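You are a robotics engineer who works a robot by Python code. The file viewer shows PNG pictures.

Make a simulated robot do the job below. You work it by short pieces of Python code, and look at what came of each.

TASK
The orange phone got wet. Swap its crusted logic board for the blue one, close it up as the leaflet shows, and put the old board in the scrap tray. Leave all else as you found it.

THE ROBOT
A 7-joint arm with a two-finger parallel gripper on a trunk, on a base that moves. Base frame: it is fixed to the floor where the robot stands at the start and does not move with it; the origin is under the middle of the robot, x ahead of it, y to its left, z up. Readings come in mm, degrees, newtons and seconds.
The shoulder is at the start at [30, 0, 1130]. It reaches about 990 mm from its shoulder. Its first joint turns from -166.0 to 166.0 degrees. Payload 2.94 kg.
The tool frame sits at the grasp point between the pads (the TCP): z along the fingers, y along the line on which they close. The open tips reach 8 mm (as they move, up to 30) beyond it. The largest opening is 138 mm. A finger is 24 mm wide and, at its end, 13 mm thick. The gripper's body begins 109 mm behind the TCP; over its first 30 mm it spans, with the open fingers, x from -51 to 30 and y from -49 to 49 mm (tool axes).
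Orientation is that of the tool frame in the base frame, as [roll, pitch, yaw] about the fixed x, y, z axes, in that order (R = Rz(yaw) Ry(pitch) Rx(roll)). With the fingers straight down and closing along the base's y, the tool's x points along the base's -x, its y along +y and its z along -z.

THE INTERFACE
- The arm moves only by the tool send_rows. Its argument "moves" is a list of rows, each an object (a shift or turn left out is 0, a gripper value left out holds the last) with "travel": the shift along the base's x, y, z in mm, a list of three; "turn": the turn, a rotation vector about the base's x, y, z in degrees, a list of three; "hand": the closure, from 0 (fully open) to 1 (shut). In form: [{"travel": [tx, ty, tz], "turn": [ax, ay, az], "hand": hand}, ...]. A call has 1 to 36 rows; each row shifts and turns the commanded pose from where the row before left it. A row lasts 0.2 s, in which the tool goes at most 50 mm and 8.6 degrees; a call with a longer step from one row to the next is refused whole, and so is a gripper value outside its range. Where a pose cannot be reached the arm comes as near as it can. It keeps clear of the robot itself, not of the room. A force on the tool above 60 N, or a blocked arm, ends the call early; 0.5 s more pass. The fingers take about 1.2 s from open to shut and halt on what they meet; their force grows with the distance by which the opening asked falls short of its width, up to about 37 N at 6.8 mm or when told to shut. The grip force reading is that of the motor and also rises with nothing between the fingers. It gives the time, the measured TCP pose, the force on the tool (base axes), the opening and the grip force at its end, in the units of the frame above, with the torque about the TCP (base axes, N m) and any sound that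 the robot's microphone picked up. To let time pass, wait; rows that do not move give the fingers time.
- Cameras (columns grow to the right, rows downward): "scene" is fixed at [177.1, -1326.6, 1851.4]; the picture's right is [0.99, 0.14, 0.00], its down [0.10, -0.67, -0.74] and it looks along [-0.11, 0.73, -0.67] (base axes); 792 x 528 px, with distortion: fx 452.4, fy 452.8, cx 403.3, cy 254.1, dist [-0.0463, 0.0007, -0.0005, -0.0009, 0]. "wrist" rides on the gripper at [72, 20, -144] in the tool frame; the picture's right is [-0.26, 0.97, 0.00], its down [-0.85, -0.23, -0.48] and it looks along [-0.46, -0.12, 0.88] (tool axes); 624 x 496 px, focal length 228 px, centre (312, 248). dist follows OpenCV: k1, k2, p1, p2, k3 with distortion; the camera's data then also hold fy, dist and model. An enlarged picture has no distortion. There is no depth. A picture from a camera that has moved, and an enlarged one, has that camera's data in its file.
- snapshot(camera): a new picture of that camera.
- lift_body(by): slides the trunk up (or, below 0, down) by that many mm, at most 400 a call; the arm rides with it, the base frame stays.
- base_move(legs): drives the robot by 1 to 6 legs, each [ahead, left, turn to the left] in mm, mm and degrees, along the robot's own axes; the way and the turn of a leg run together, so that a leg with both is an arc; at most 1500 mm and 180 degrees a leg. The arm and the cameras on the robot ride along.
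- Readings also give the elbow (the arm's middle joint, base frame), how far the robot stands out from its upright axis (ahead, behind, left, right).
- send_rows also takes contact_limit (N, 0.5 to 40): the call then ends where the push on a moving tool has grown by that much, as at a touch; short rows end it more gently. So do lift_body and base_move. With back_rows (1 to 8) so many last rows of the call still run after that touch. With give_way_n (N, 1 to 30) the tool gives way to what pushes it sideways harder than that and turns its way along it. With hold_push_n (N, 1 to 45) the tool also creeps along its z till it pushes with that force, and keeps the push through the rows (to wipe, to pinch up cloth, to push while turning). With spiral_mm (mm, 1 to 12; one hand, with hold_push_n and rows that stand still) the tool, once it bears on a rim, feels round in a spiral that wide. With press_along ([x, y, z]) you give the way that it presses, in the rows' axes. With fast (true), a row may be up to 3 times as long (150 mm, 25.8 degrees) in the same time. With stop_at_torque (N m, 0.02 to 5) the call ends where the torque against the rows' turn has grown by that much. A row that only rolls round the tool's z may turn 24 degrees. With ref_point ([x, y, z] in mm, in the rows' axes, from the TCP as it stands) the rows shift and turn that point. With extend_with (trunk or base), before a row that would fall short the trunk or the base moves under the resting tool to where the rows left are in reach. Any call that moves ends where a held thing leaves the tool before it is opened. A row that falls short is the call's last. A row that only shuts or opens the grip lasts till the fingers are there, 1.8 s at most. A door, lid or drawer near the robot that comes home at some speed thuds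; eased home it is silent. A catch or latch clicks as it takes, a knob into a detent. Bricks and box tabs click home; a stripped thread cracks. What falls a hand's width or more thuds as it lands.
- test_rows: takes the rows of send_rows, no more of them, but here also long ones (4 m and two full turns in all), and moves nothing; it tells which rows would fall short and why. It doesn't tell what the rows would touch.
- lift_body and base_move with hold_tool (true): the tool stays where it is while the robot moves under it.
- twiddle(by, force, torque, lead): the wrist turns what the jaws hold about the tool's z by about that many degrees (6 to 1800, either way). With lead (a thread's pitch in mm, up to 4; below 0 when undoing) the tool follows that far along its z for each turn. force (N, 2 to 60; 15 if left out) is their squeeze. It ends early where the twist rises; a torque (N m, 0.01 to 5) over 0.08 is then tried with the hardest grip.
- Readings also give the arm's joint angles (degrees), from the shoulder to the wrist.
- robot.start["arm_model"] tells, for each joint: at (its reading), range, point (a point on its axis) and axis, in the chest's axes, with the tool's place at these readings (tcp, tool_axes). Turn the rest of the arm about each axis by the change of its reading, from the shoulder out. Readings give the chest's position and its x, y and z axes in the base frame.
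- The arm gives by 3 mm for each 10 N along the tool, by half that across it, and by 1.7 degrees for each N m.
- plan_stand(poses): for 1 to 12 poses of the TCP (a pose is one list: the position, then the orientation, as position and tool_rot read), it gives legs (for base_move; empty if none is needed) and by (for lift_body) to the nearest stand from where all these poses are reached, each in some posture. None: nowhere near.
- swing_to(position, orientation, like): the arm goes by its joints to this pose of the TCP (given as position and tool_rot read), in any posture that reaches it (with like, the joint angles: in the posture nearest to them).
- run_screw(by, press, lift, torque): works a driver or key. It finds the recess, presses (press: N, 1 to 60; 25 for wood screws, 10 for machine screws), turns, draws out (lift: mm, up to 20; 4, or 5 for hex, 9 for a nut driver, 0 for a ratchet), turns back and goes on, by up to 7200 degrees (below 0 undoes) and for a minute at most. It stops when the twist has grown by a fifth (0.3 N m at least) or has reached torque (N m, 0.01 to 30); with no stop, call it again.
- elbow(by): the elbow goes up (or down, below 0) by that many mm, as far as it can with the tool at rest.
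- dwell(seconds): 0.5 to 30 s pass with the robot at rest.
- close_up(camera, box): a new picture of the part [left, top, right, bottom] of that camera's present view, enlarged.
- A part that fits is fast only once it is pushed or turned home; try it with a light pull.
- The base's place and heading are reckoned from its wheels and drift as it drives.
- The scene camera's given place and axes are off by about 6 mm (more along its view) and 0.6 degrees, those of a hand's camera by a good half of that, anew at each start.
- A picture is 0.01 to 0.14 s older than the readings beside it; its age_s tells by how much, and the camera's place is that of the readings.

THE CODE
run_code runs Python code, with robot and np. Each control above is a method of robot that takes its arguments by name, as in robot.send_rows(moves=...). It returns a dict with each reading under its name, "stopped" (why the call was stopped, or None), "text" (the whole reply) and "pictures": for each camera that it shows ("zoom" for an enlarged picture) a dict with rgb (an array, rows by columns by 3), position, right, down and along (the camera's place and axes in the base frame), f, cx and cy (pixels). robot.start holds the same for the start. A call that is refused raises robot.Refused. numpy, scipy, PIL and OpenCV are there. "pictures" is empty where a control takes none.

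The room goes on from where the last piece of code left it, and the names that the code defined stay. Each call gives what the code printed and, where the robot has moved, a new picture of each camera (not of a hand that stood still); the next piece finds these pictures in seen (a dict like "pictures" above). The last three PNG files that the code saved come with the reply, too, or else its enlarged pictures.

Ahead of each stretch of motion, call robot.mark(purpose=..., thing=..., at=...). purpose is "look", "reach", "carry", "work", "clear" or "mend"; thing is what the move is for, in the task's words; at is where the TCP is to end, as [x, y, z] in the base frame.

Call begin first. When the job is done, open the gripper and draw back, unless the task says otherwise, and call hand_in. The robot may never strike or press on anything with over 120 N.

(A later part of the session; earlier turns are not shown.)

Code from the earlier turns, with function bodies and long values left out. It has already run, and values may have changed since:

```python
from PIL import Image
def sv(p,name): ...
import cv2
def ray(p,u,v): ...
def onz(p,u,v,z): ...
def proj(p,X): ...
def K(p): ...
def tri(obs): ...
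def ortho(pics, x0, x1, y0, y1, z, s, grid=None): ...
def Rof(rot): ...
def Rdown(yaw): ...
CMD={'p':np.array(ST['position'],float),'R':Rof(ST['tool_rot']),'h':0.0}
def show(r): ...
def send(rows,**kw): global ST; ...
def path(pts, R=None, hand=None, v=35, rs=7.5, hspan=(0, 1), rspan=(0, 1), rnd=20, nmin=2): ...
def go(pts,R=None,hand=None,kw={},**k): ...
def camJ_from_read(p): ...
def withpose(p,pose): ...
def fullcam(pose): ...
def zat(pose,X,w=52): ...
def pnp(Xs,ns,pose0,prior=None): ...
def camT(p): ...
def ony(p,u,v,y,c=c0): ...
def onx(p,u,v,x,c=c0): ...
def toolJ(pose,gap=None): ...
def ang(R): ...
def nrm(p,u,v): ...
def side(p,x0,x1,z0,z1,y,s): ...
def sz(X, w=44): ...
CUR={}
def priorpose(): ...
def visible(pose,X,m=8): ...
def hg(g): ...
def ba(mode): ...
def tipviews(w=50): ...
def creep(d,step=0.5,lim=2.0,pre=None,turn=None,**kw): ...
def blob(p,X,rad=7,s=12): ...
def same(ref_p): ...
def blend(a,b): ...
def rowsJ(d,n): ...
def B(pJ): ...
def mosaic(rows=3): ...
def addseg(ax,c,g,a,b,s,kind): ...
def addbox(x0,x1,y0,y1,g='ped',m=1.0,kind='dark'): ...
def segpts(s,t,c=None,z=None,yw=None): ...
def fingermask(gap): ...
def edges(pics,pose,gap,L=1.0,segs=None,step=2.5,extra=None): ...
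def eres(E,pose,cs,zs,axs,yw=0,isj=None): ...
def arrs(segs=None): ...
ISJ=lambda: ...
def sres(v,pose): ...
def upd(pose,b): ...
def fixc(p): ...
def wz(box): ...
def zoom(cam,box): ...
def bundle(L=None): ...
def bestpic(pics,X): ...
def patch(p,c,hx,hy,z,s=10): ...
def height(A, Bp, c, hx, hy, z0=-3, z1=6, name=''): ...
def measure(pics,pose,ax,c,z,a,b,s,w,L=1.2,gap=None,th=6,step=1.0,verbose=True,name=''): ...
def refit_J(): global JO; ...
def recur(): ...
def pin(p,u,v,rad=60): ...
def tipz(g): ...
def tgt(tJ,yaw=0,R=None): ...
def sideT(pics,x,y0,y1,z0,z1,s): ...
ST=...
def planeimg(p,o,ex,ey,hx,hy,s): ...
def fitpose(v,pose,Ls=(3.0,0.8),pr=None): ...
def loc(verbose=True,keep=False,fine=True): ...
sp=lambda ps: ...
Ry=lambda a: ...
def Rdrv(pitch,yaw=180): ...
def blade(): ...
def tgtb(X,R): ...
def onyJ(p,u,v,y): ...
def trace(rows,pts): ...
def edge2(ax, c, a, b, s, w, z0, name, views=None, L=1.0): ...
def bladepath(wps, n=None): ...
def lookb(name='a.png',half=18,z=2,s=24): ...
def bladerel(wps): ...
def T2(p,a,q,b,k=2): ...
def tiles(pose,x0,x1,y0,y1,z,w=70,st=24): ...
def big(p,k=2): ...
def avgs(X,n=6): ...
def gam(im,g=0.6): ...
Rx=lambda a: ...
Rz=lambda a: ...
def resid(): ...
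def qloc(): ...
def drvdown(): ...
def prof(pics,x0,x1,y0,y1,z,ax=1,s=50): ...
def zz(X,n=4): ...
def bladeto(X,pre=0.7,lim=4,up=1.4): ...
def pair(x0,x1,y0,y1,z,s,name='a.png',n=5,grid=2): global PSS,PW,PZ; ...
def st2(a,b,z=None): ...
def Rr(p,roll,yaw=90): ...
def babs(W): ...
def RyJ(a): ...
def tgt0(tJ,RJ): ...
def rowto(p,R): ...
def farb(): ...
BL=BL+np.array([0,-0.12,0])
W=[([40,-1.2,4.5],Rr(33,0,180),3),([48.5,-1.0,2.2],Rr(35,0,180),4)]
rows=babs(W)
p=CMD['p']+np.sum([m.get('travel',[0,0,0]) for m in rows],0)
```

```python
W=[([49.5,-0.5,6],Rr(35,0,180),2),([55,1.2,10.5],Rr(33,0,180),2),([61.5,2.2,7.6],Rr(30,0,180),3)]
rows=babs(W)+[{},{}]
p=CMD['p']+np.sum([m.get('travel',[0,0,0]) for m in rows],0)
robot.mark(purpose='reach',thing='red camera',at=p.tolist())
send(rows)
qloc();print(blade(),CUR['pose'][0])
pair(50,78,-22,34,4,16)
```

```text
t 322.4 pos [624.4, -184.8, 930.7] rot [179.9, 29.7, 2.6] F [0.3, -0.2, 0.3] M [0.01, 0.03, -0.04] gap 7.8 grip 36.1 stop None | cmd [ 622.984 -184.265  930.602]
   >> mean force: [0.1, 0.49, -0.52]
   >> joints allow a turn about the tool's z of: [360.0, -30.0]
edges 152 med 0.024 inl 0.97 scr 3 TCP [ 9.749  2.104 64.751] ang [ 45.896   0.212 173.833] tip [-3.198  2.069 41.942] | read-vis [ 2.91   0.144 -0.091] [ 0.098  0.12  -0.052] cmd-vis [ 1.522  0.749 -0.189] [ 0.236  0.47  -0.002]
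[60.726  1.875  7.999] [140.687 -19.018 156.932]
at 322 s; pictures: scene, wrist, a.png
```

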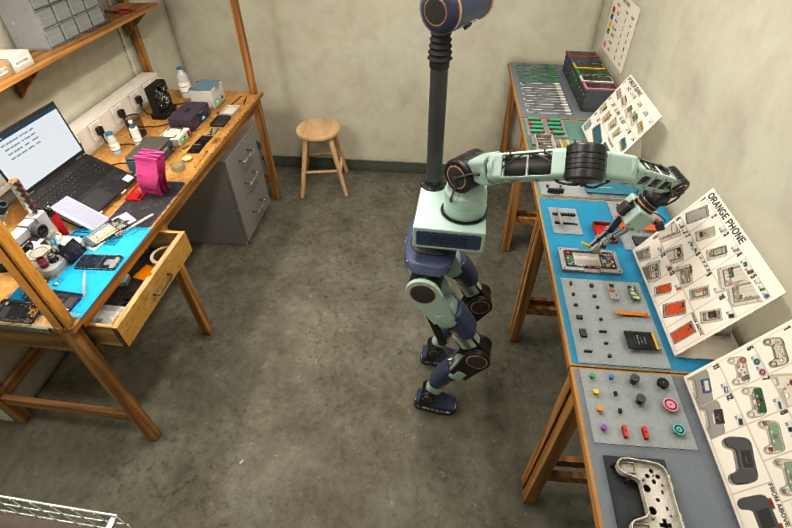

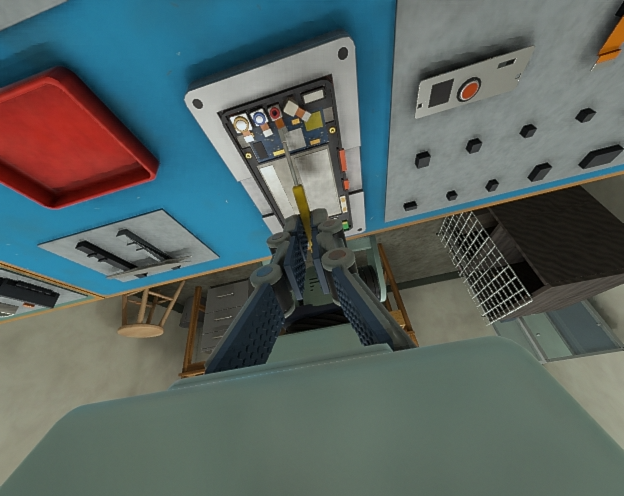

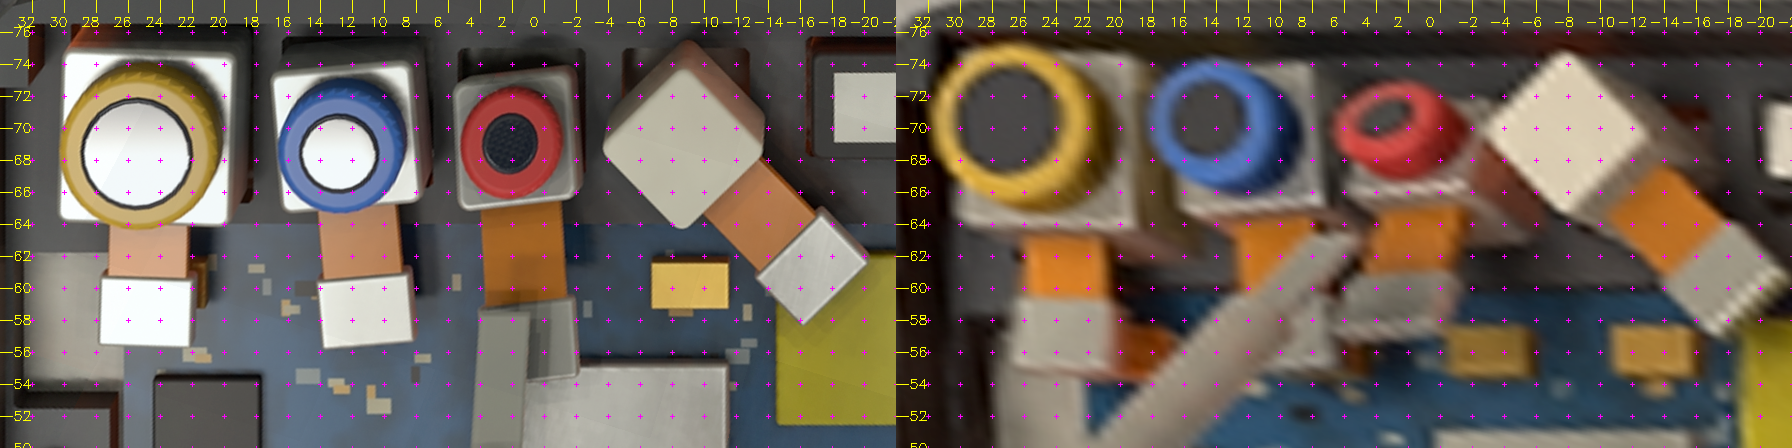

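```python
SEAT={'y':(24.6,11.0),'b':(12.1,9.0),'r':(1.6,7.5),'w':(-8.9,7.5)}
def camview(y0=-22,y1=34,z=5.0,s=30,off=(0.2,0.23),name='a.png',x0=52,x1=78,deck=True):
    global PW
    PW=tiles(CUR['pose'],x0,x1,y0,y1,2,w=48,st=16)
    ims=[]
    for zz in ([z,0.3] if deck else [z]):
        im=gam(ortho(PW,x0,x1,y0,y1,zz,s,2),0.7).copy()
        for k,(yc,w) in SEAT.items():
            h=w/2+0.3;c=np.array([69.2+off[0],yc+off[1]])
            P=np.array([[(y1-(c[1]+b*h))*s,(x1-(c[0]+a*h))*s] for a,b in((1,1),(1,-1),(-1,-1),(-1,1))])
            cv2.polylines(im,[np.round(P*16).astype(np.int32)],True,(0,255,0),1,cv2.LINE_AA,4)
        ims.append(im)
    Image.fromarray(np.vstack(ims)).save(name)
camview()
```

```text
at 322 s; pictures: a.png
```

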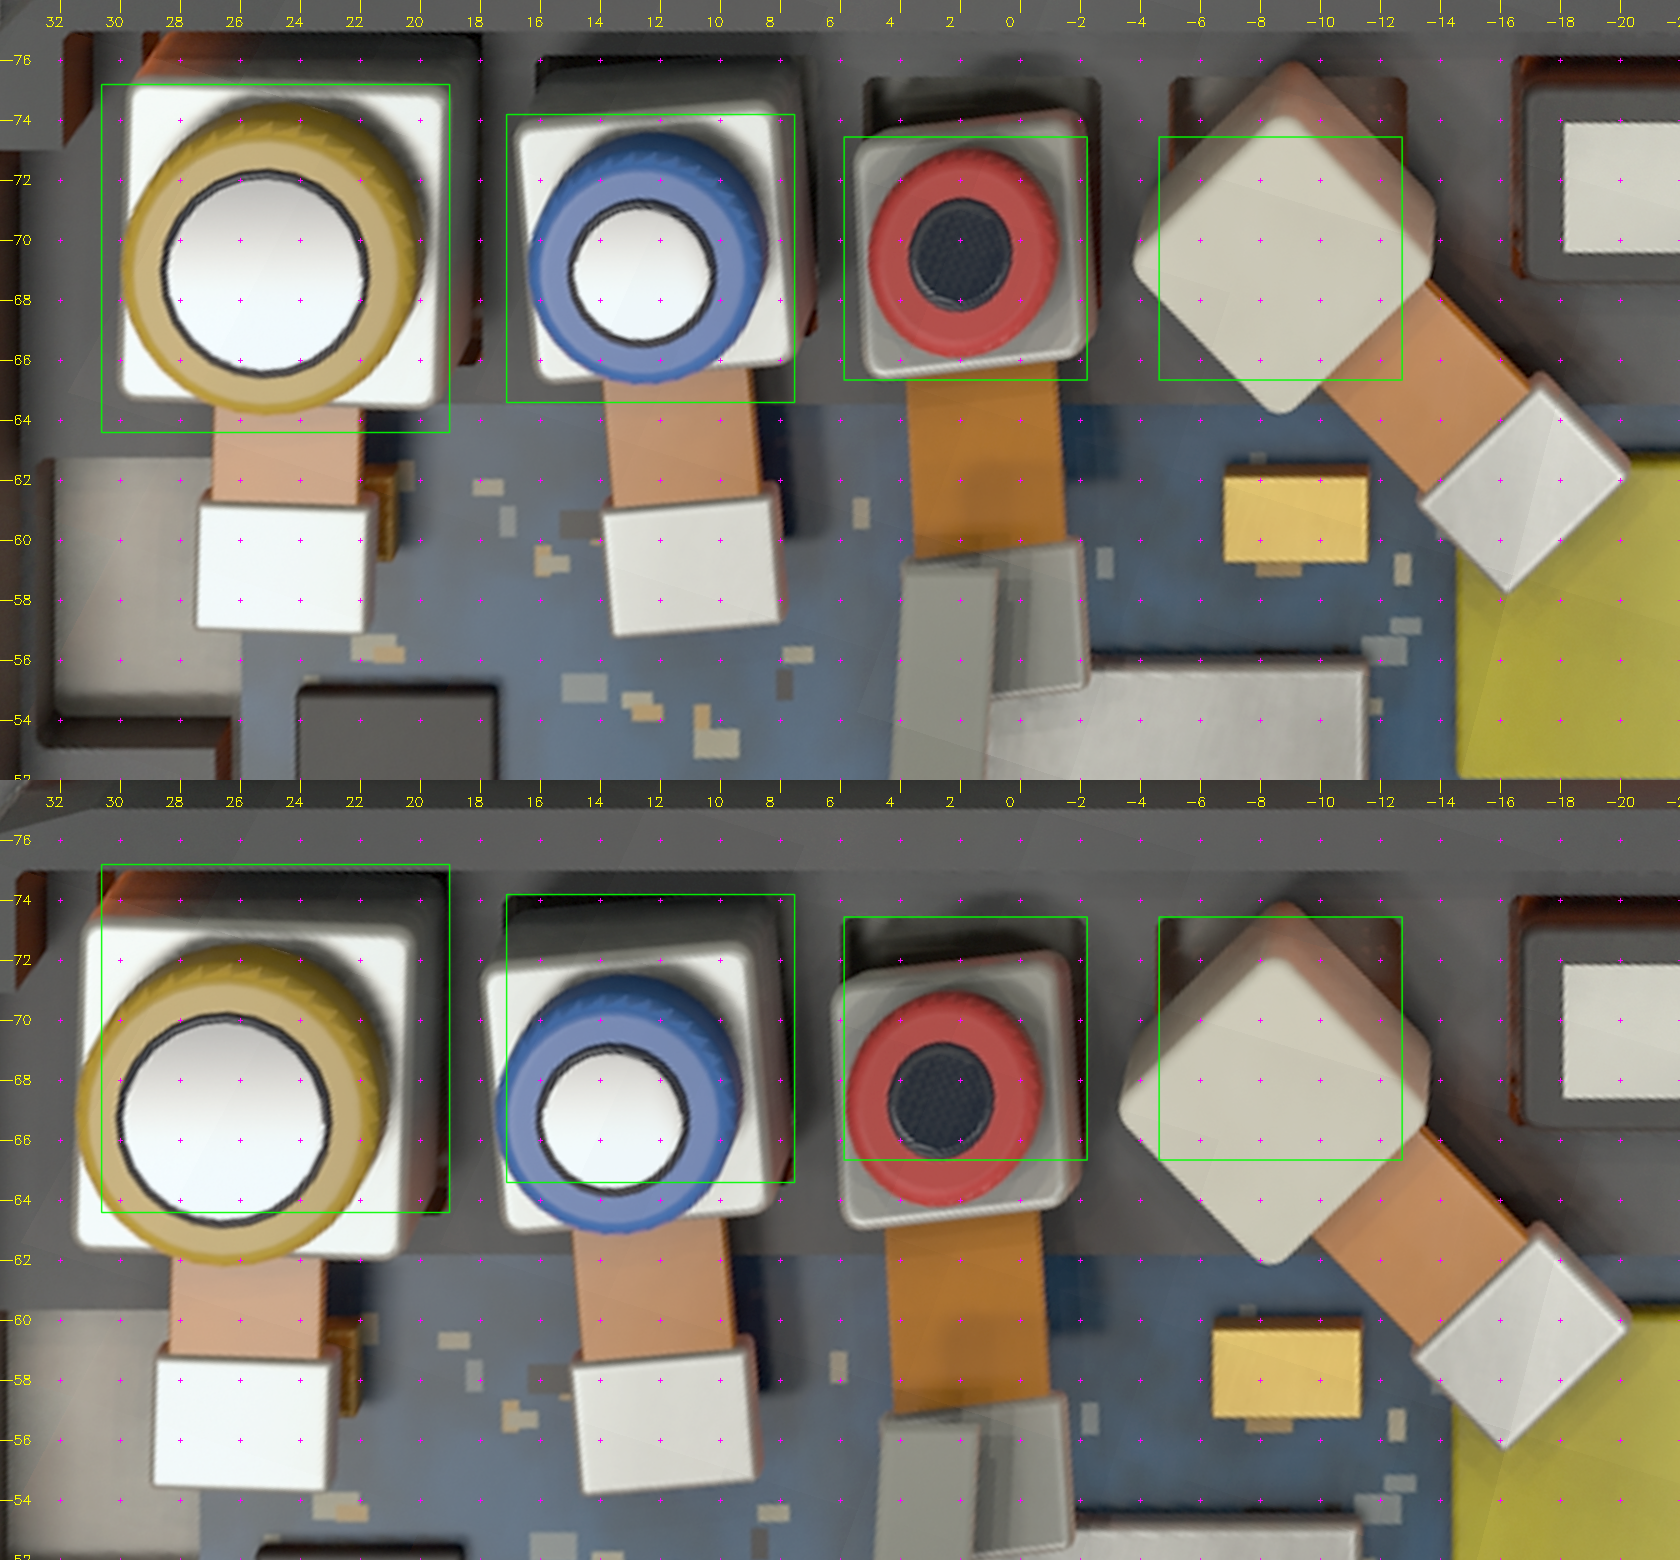

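```python
W=[([63.6,2.3,5.0],None,3),([66.2,2.3,4.6],None,5)]
rows=babs(W)+[{},{}]
p=CMD['p']+np.sum([m.get('travel',[0,0,0]) for m in rows],0)
robot.mark(purpose='work',thing='red camera',at=p.tolist())
send(rows,contact_limit=3)
qloc();print(blade())
pair(50,78,-14,20,3,26)
```

```text
t 324.6 pos [627.8, -184.3, 927.5] rot [179.9, 29.7, 2.6] F [0.2, 0.7, -0.3] M [-0.01, 0.0, 0.04] gap 7.8 grip 36.5 stop None | cmd [ 628.43  -183.566  927.203]
   >> mean force: [0.26, 0.03, -0.34]
   >> joints allow a turn about the tool's z of: [360.0, -30.0]
edges 154 med 0.017 inl 0.94 scr 2 TCP [15.053  2.859 61.134] ang [ 45.795   0.169 173.86 ] tip [ 2.132  2.836 38.31 ] | read-vis [ 1.027 -0.282  0.326] [ 0.072  0.187 -0.046] cmd-vis [1.692 0.419 0.028] [0.209 0.537 0.005]
[66.096  2.651  4.442]
at 325 s; pictures: scene, wrist, a.png
```

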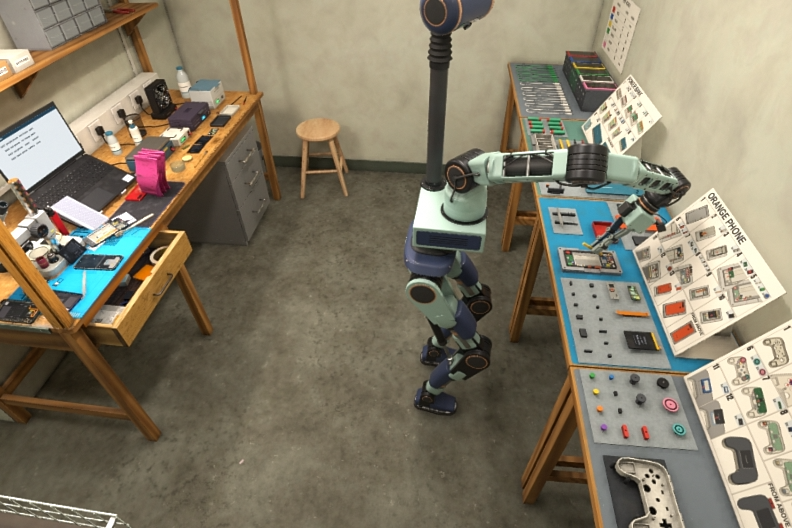

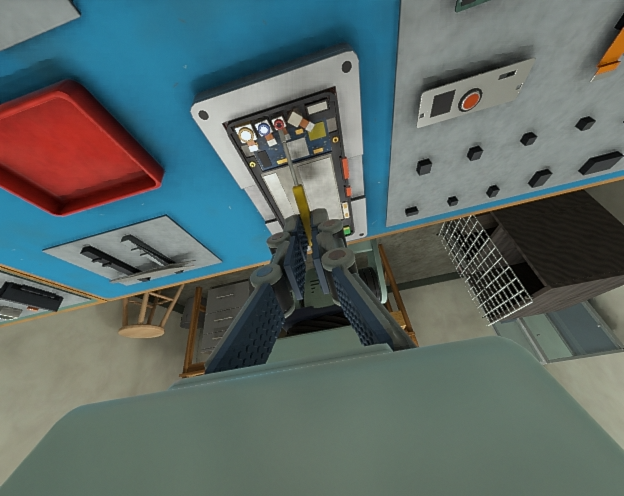

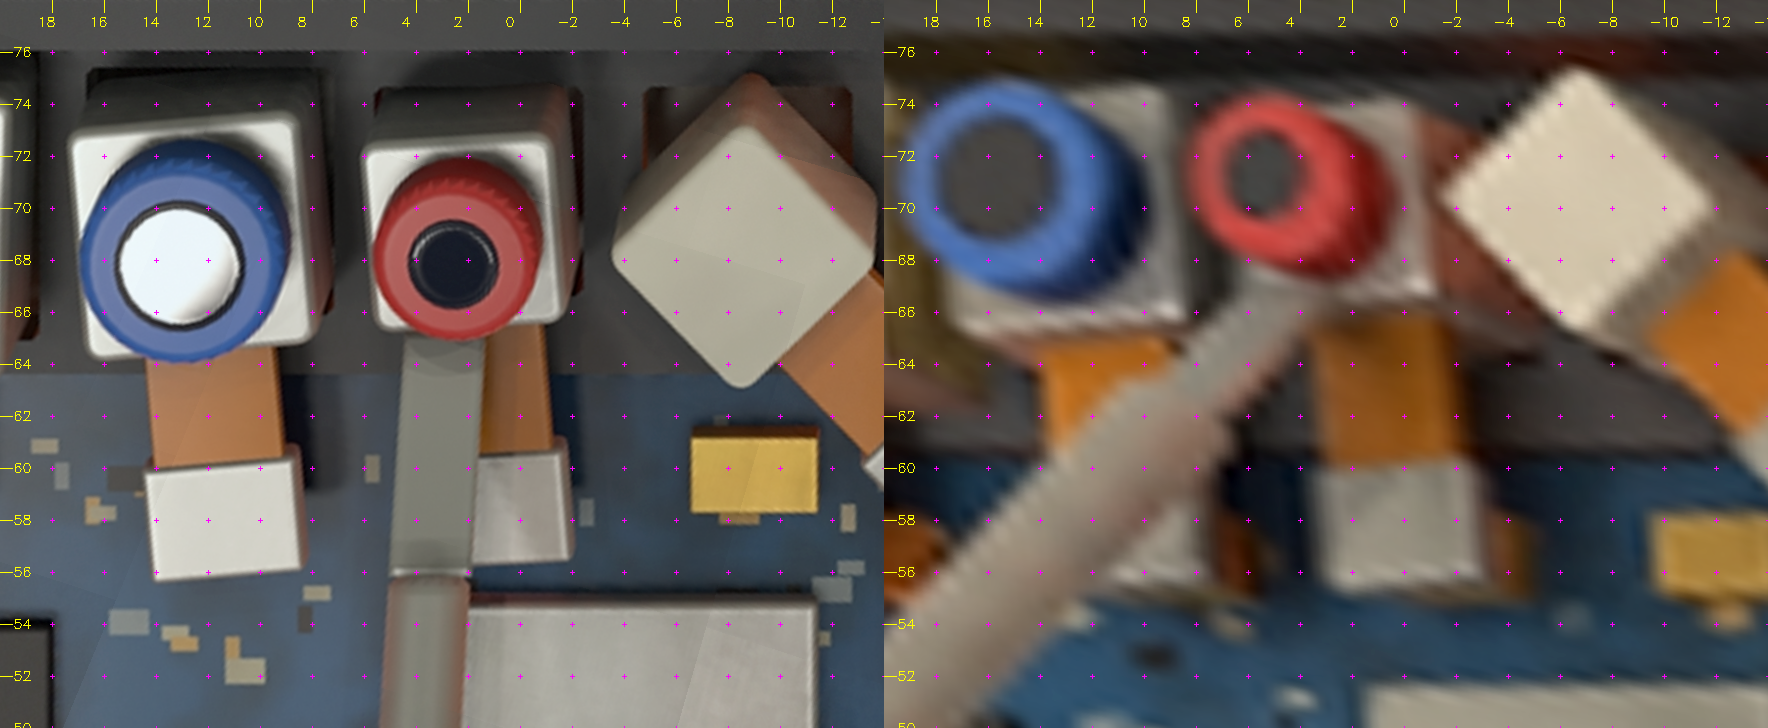

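```python
W=[([64.4,2.2,5.6],None,2),([65.0,1.9,7.8],None,2),([67.8,1.7,7.5],None,2)]
rows=babs(W)+rowsJ([0,0,-6.0],10)+[{},{}]
p=CMD['p']+np.sum([m.get('travel',[0,0,0]) for m in rows],0)
robot.mark(purpose='work',thing='red camera',at=(p+[0,0,3]).tolist())
send(rows,contact_limit=8)
qloc();print(blade())
pair(50,78,-14,20,3,26)
```

```text
t 328.5 pos [631.9, -183.9, 926.9] rot [179.9, 29.6, 2.5] F [-0.1, -0.6, 1.2] M [-0.05, -0.07, -0.02] gap 7.8 grip 37.0 stop stopped in row 17: the force on the tool changed by as much as was asked; the commanded pose now lies on the row's line, as far along as the tool got | cmd [ 631.9 -183.9  926.9]
   >> joints allow a turn about the tool's z of: [360.0, -30.0]
   >> heard: snap
   >> stopped in row 17: the force on the tool changed by as much as was asked; the commanded pose now lies on the row's line, as far along as the tool got
edges 153 med 0.015 inl 0.96 scr 2 TCP [18.131  2.319 61.571] ang [ 45.636   0.21  173.855] tip [ 5.25   2.289 38.725] | read-vis [ 2.063  0.452 -0.711] [ 0.108  0.184 -0.108] cmd-vis [ 2.063  0.452 -0.711] [0.246 0.634 0.042]
[69.27   2.041  4.965]
at 328 s; pictures: scene, wrist, a.png
```

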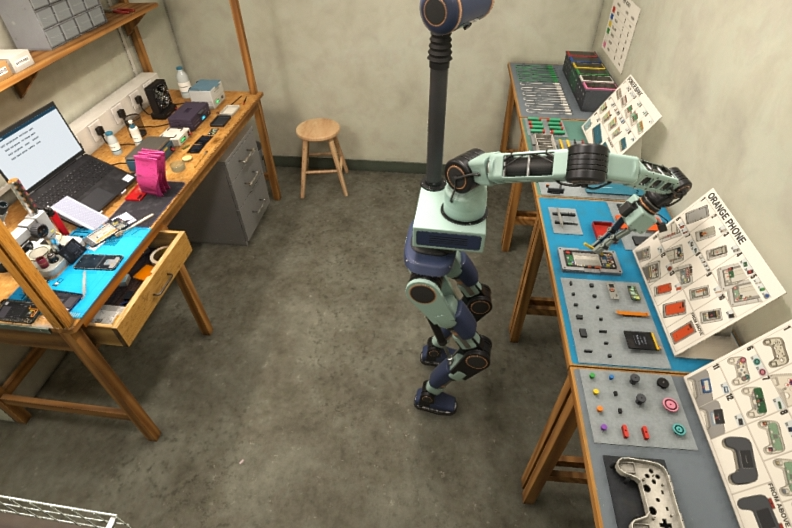

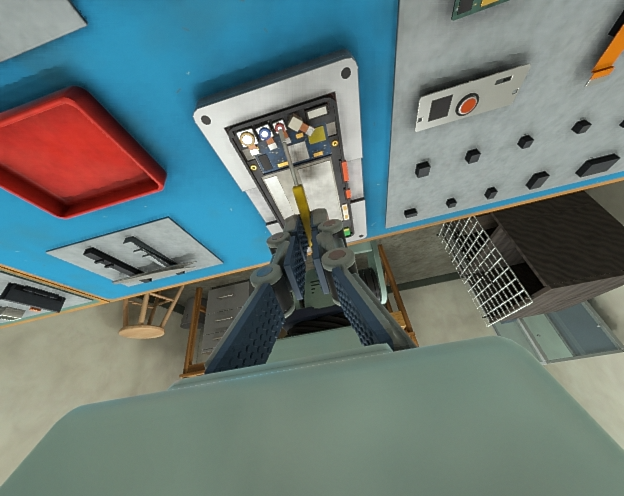

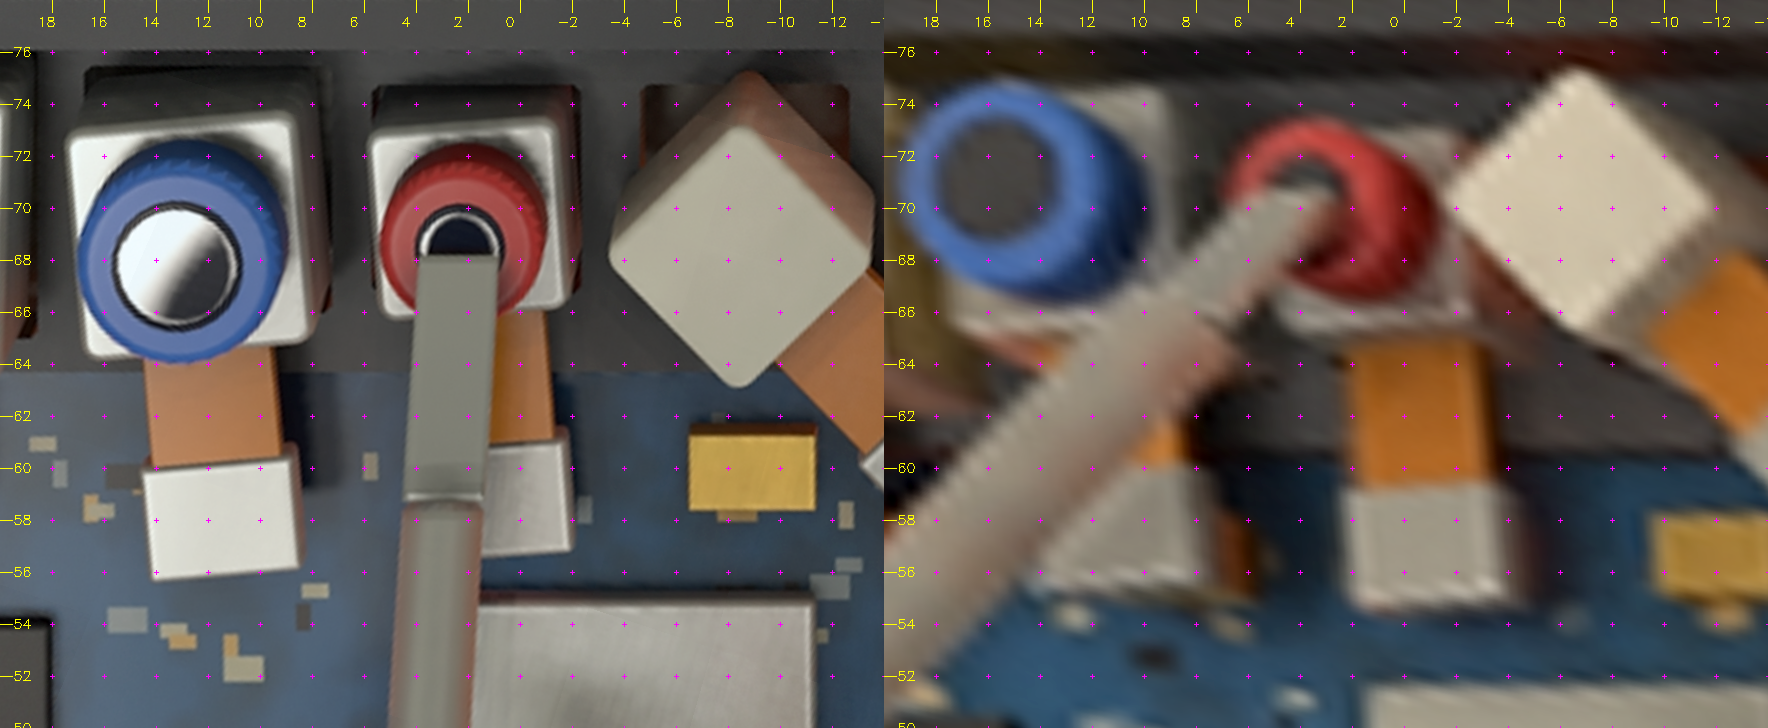

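```python
W=[([68.6,2.5,7.4],None,2),([67.8,7,8.2],None,2),([67.8,12.2,7.8],None,2)]
rows=babs(W)+rowsJ([0,0,-6.4],10)+[{},{}]
p=CMD['p']+np.sum([m.get('travel',[0,0,0]) for m in rows],0)
robot.mark(purpose='work',thing='blue camera',at=(p+[0,0,3]).tolist())
send(rows,contact_limit=8)
qloc();print(blade())
pair(50,78,-2,32,3,26)
```

```text
t 332.1 pos [628.3, -174.2, 926.5] rot [179.8, 29.2, 2.5] F [0.6, 0.3, 0.8] M [-0.03, -0.03, -0.02] gap 7.8 grip 36.6 stop stopped in row 16: the force on the tool changed by as much as was asked; the commanded pose now lies on the row's line, as far along as the tool got | cmd [ 628.3 -174.2  926.5]
   >> joints allow a turn about the tool's z of: [360.0, -30.0]
   >> heard: snap
   >> stopped in row 16: the force on the tool changed by as much as was asked; the commanded pose now lies on the row's line, as far along as the tool got
edges 159 med 0.021 inl 0.97 scr 3 TCP [16.453 12.345 61.053] ang [ 45.042   0.204 173.978] tip [ 3.726 12.32  38.121] | read-vis [ 0.632  0.294 -0.594] [ 0.024  0.171 -0.029] cmd-vis [ 0.632  0.294 -0.594] [0.251 1.02  0.073]
[67.972 12.035  4.794]
at 332 s; pictures: scene, wrist, a.png
```

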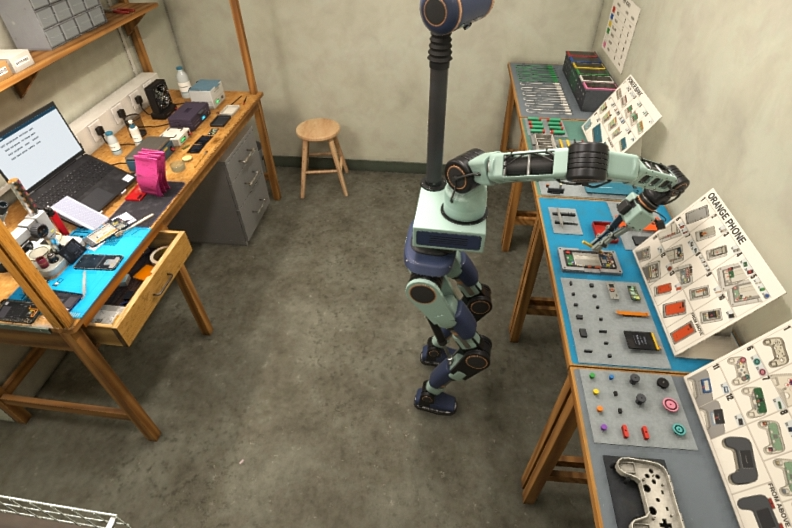

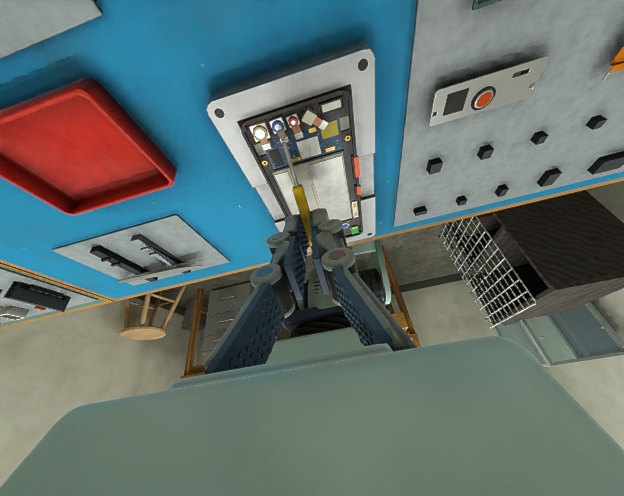

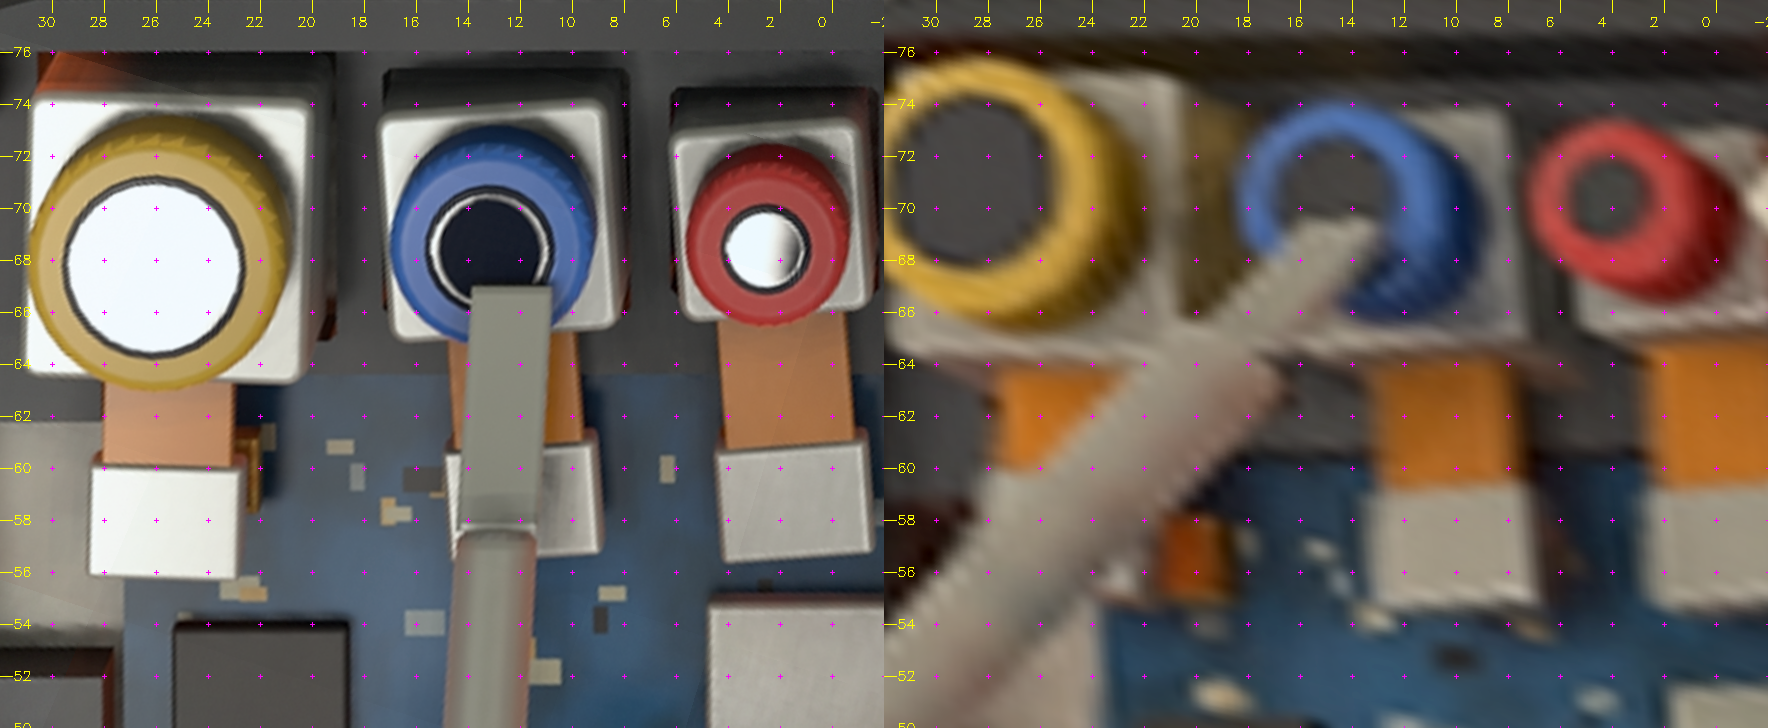

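```python
CMD['R']=Rof(ST['tool_rot'])
W=[([67.8,12.6,7.4],None,2),([67.8,18.5,8.2],None,2),([67.8,24.8,7.7],None,2)]
rows=babs(W)+rowsJ([0,0,-6.4],10)+[{},{}]
p=CMD['p']+np.sum([m.get('travel',[0,0,0]) for m in rows],0)
robot.mark(purpose='work',thing='yellow camera',at=(p+[0,0,3]).tolist())
send(rows,contact_limit=8)
qloc();print(blade())
pair(50,78,-24,34,3,15.5)
```

```text
t 336.0 pos [628.1, -161.3, 926.0] rot [179.9, 29.2, 2.6] F [0.1, -0.1, 0.4] M [0.0, -0.03, -0.01] gap 7.8 grip 36.9 stop stopped in row 17: the force on the tool changed by as much as was asked; the commanded pose now lies on the row's line, as far along as the tool got | cmd [ 628.1 -161.3  926. ]
   >> joints allow a turn about the tool's z of: [360.0, -30.0]
   >> heard: snap
   >> stopped in row 17: the force on the tool changed by as much as was asked; the commanded pose now lies on the row's line, as far along as the tool got
edges 154 med 0.027 inl 0.97 scr 3 TCP [15.758 25.213 60.984] ang [ 45.033   0.169 174.03 ] tip [ 3.037 25.193 38.049] | read-vis [ 1.772  0.32  -1.024] [ 0.077  0.184 -0.018] cmd-vis [ 1.772  0.32  -1.024] [-0.01   0.185 -0.069]
[67.291 24.973  4.737]
at 336 s; pictures: scene, wrist, a.png
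```

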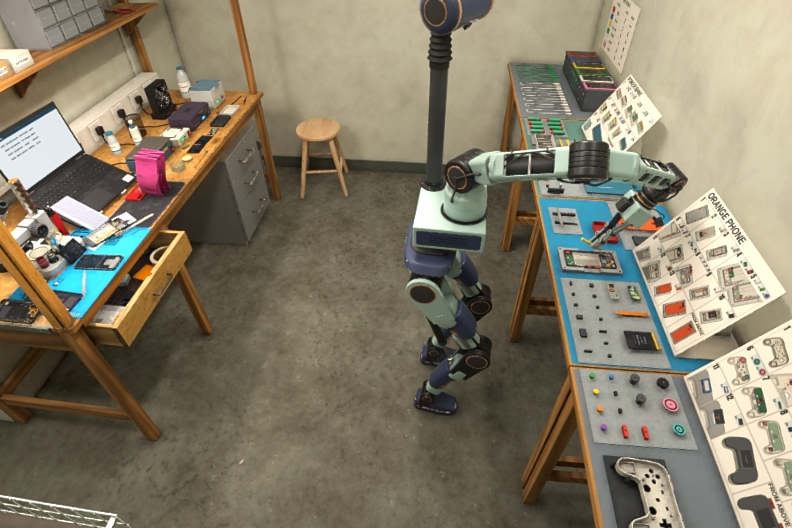

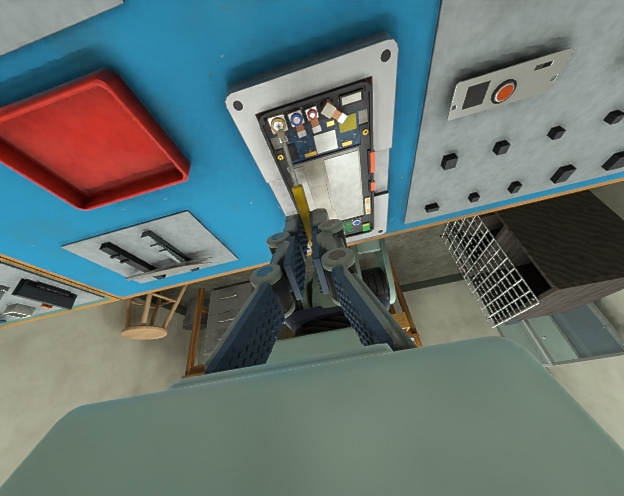

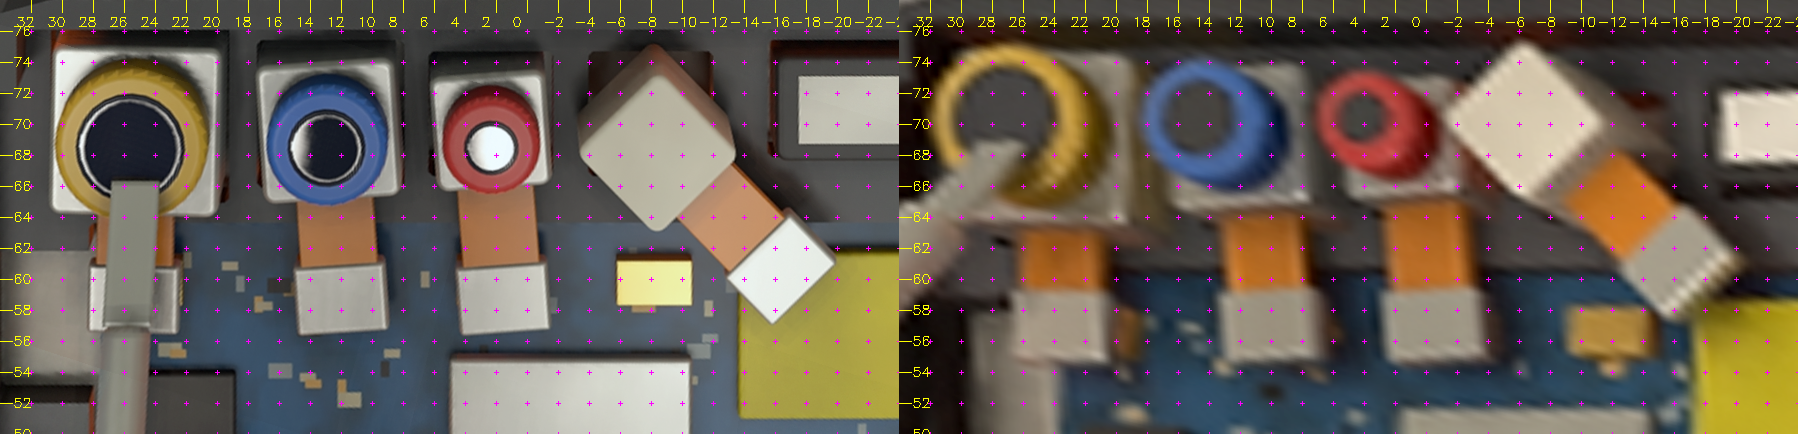

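```python
CMD['R']=Rof(ST['tool_rot'])
W=[([66.5,23.5,8.5],None,2),([64,2,10],Rr(34,0,189),4),([64.2,-19,8],Rr(39,0,198),4),([64.8,-22.4,4.2],Rr(40,0,200),3)]
rows=babs(W)+[{},{}]
print(robot.test_rows(moves=rows)['text'][:300])
p=CMD['p']+np.sum([m.get('travel',[0,0,0]) for m in rows],0)
robot.mark(purpose='mend',thing='white camera',at=p.tolist())
send(rows)
qloc();print(blade())
pair(52,78,-28,4,3,26)
```

```text
every row is in reach
t 339.1 pos [644.8, -222.2, 934.1] rot [-179.9, 39.9, 22.6] F [-0.3, 0.1, -0.2] M [0.0, 0.03, -0.02] gap 7.8 grip 36.8 stop None | cmd [ 642.596 -221.884  934.107]
   >> mean force: [-0.1, -0.3, 0.01]
   >> joints allow a turn about the tool's z of: [360.0, 0.0]
edges 153 med 0.052 inl 0.88 scr 3 TCP [ 27.939 -36.626  68.134] ang [ -54.998   -9.44  -151.543] tip [ 12.096 -42.265  48.008] | read-vis [ 3.221  0.499 -0.074] [-0.002  0.019 -0.01 ] cmd-vis [ 1.036  0.926 -0.068] [-0.057  0.137  0.154]
[ 65.548 -22.982   3.181]
at 339 s; pictures: scene, wrist, a.png
```

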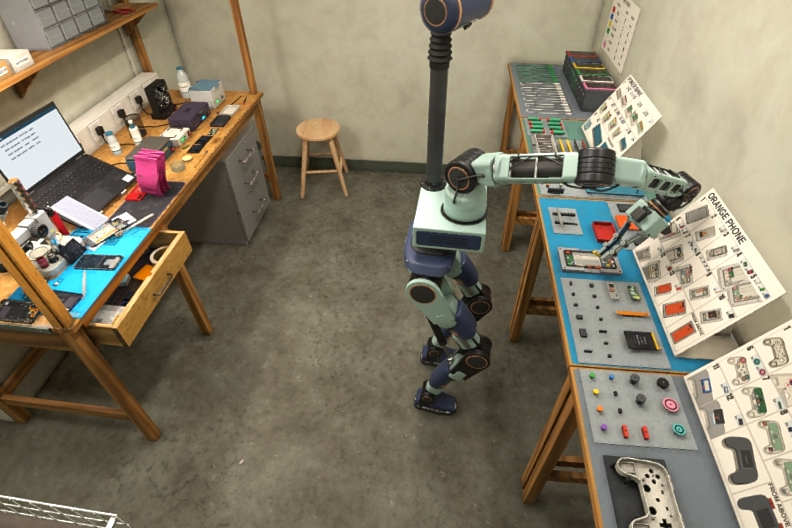

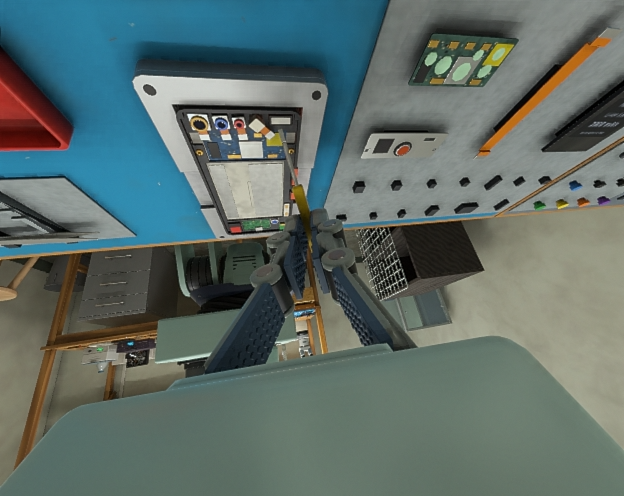

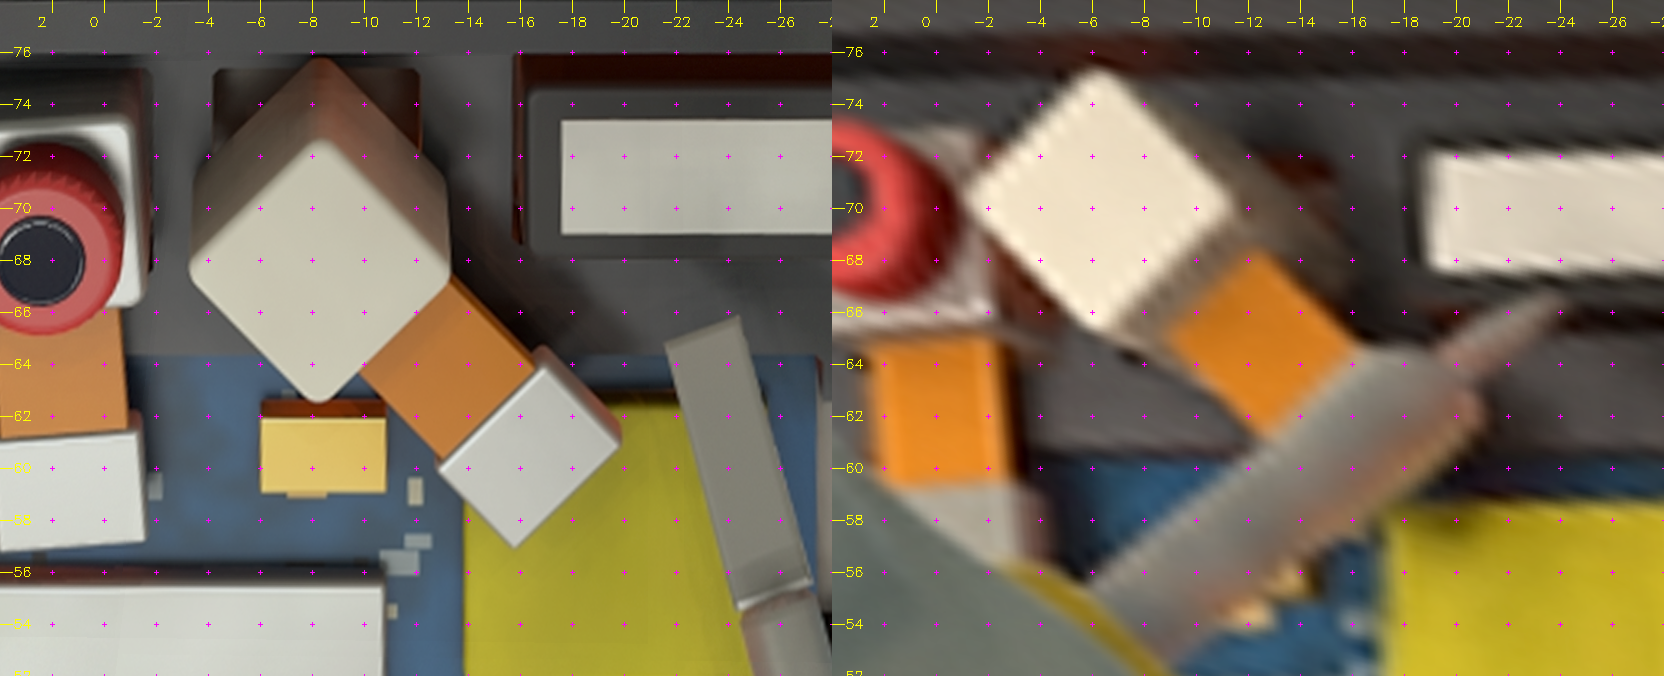

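```python
W=[([63.9,-21.4,2.1],None,2),([63.0,-19.4,2.0],None,3),([61.6,-17.9,2.0],None,3),([60.4,-16.3,2.0],Rr(40,0,197),3)]
rows=babs(W)+[{},{}]
send(rows,contact_limit=3)
qloc();print(blade())
pair(52,78,-24,6,3,28)
```

```text
t 341.9 pos [635.7, -213.7, 932.6] rot [-179.7, 39.8, 19.9] F [-0.8, 0.4, -0.2] M [0.0, -0.01, 0.02] gap 7.8 grip 36.6 stop None | cmd [ 636.361 -213.524  932.928]
   >> mean force: [0.03, -0.11, -0.31]
   >> joints allow a turn about the tool's z of: [360.0, -10.0]
edges 167 med 0.036 inl 0.90 scr 3 TCP [ 21.845 -27.394  67.11 ] ang [ -55.867   -8.212 -154.077] tip [  5.758 -32.258  46.975] | read-vis [ 0.652  0.212 -0.55 ] [ 0.175 -0.    -0.061] cmd-vis [ 1.321  0.355 -0.223] [-0.053  0.174 -0.068]
[ 60.106 -15.587   2.178]
at 342 s; pictures: scene, wrist, a.png
```

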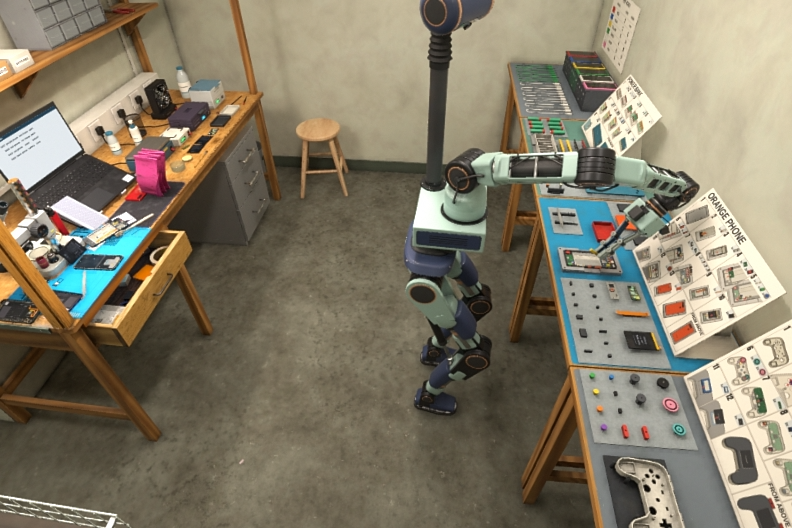

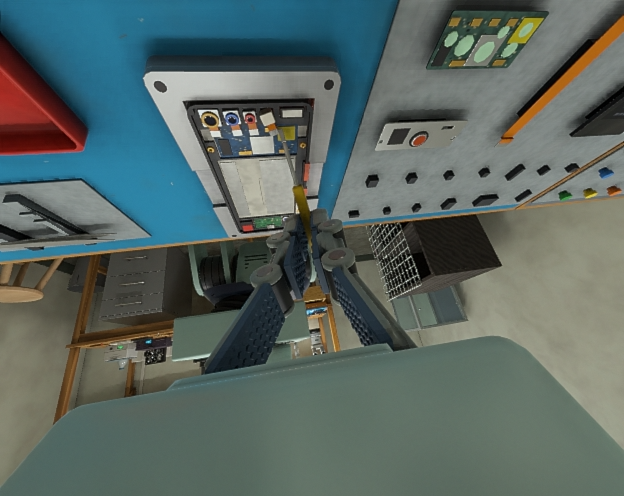

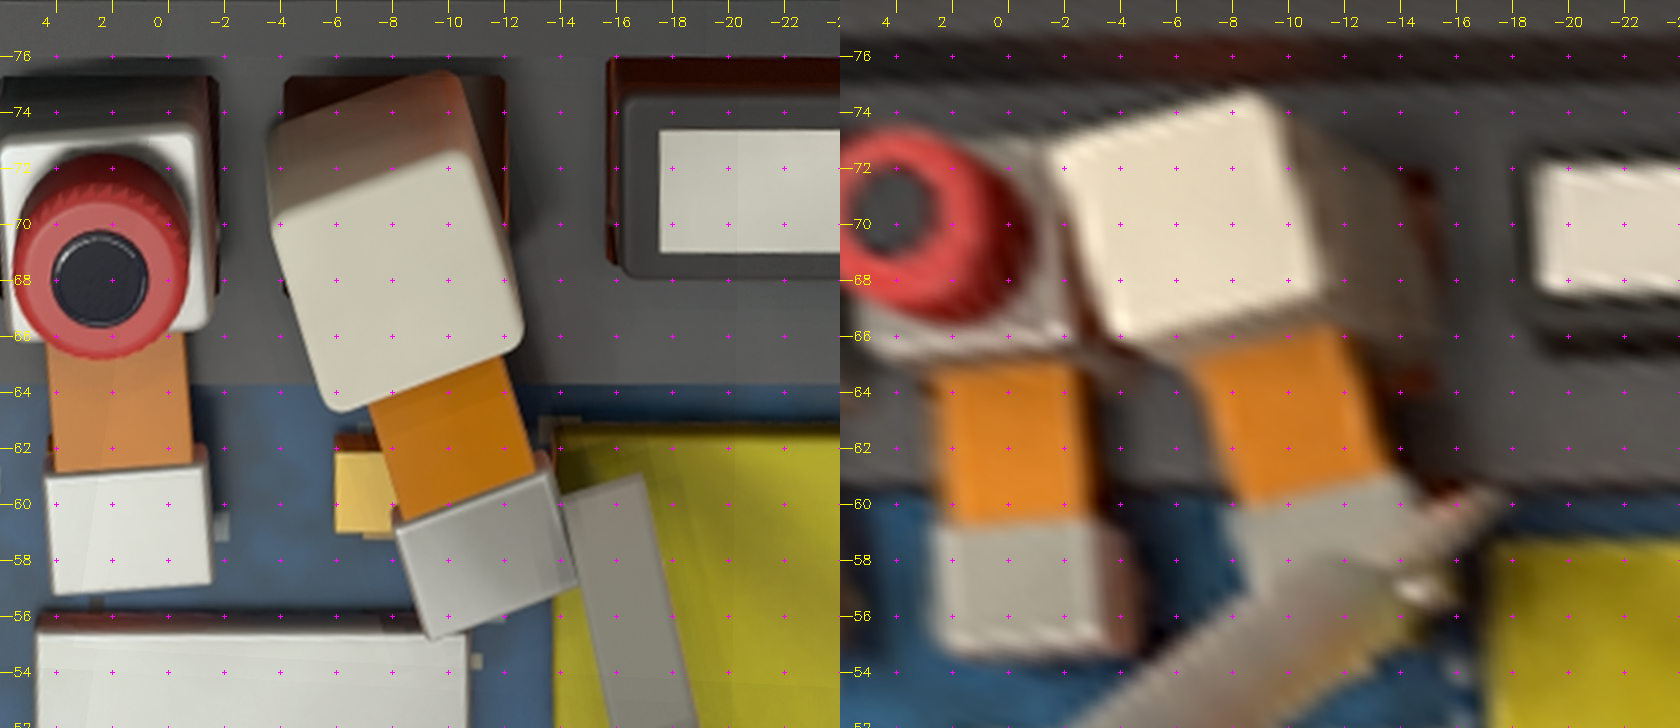

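```python
W=[([59.4,-14.5,2.0],Rr(39,0,191),3),([58.9,-13.4,2.0],Rr(38,0,184),3)]
rows=babs(W)+[{},{}]
send(rows,contact_limit=3)
qloc();print(blade())
pair(52,78,-24,6,3,28)
```

```text
t 343.7 pos [630.4, -202.4, 932.2] rot [-179.7, 38.0, 7.0] F [0.1, -0.4, 0.4] M [0.01, -0.02, -0.01] gap 7.8 grip 36.8 stop None | cmd [ 630.731 -202.877  931.329]
   >> mean force: [-0.11, 0.23, -0.09]
   >> joints allow a turn about the tool's z of: [360.0, -20.0]
edges 174 med 0.022 inl 0.94 scr 2 TCP [ 16.172 -15.677  66.721] ang [ -57.424   -1.728 -166.609] tip [  0.049 -16.723  46.061] | read-vis [ 1.597  0.046 -0.561] [ 0.074 -0.023  0.02 ] cmd-vis [ 1.904 -0.447 -1.431] [-0.112  0.01  -0.095]
[ 58.14  -12.51    3.095]
at 344 s; pictures: scene, wrist, a.png
```

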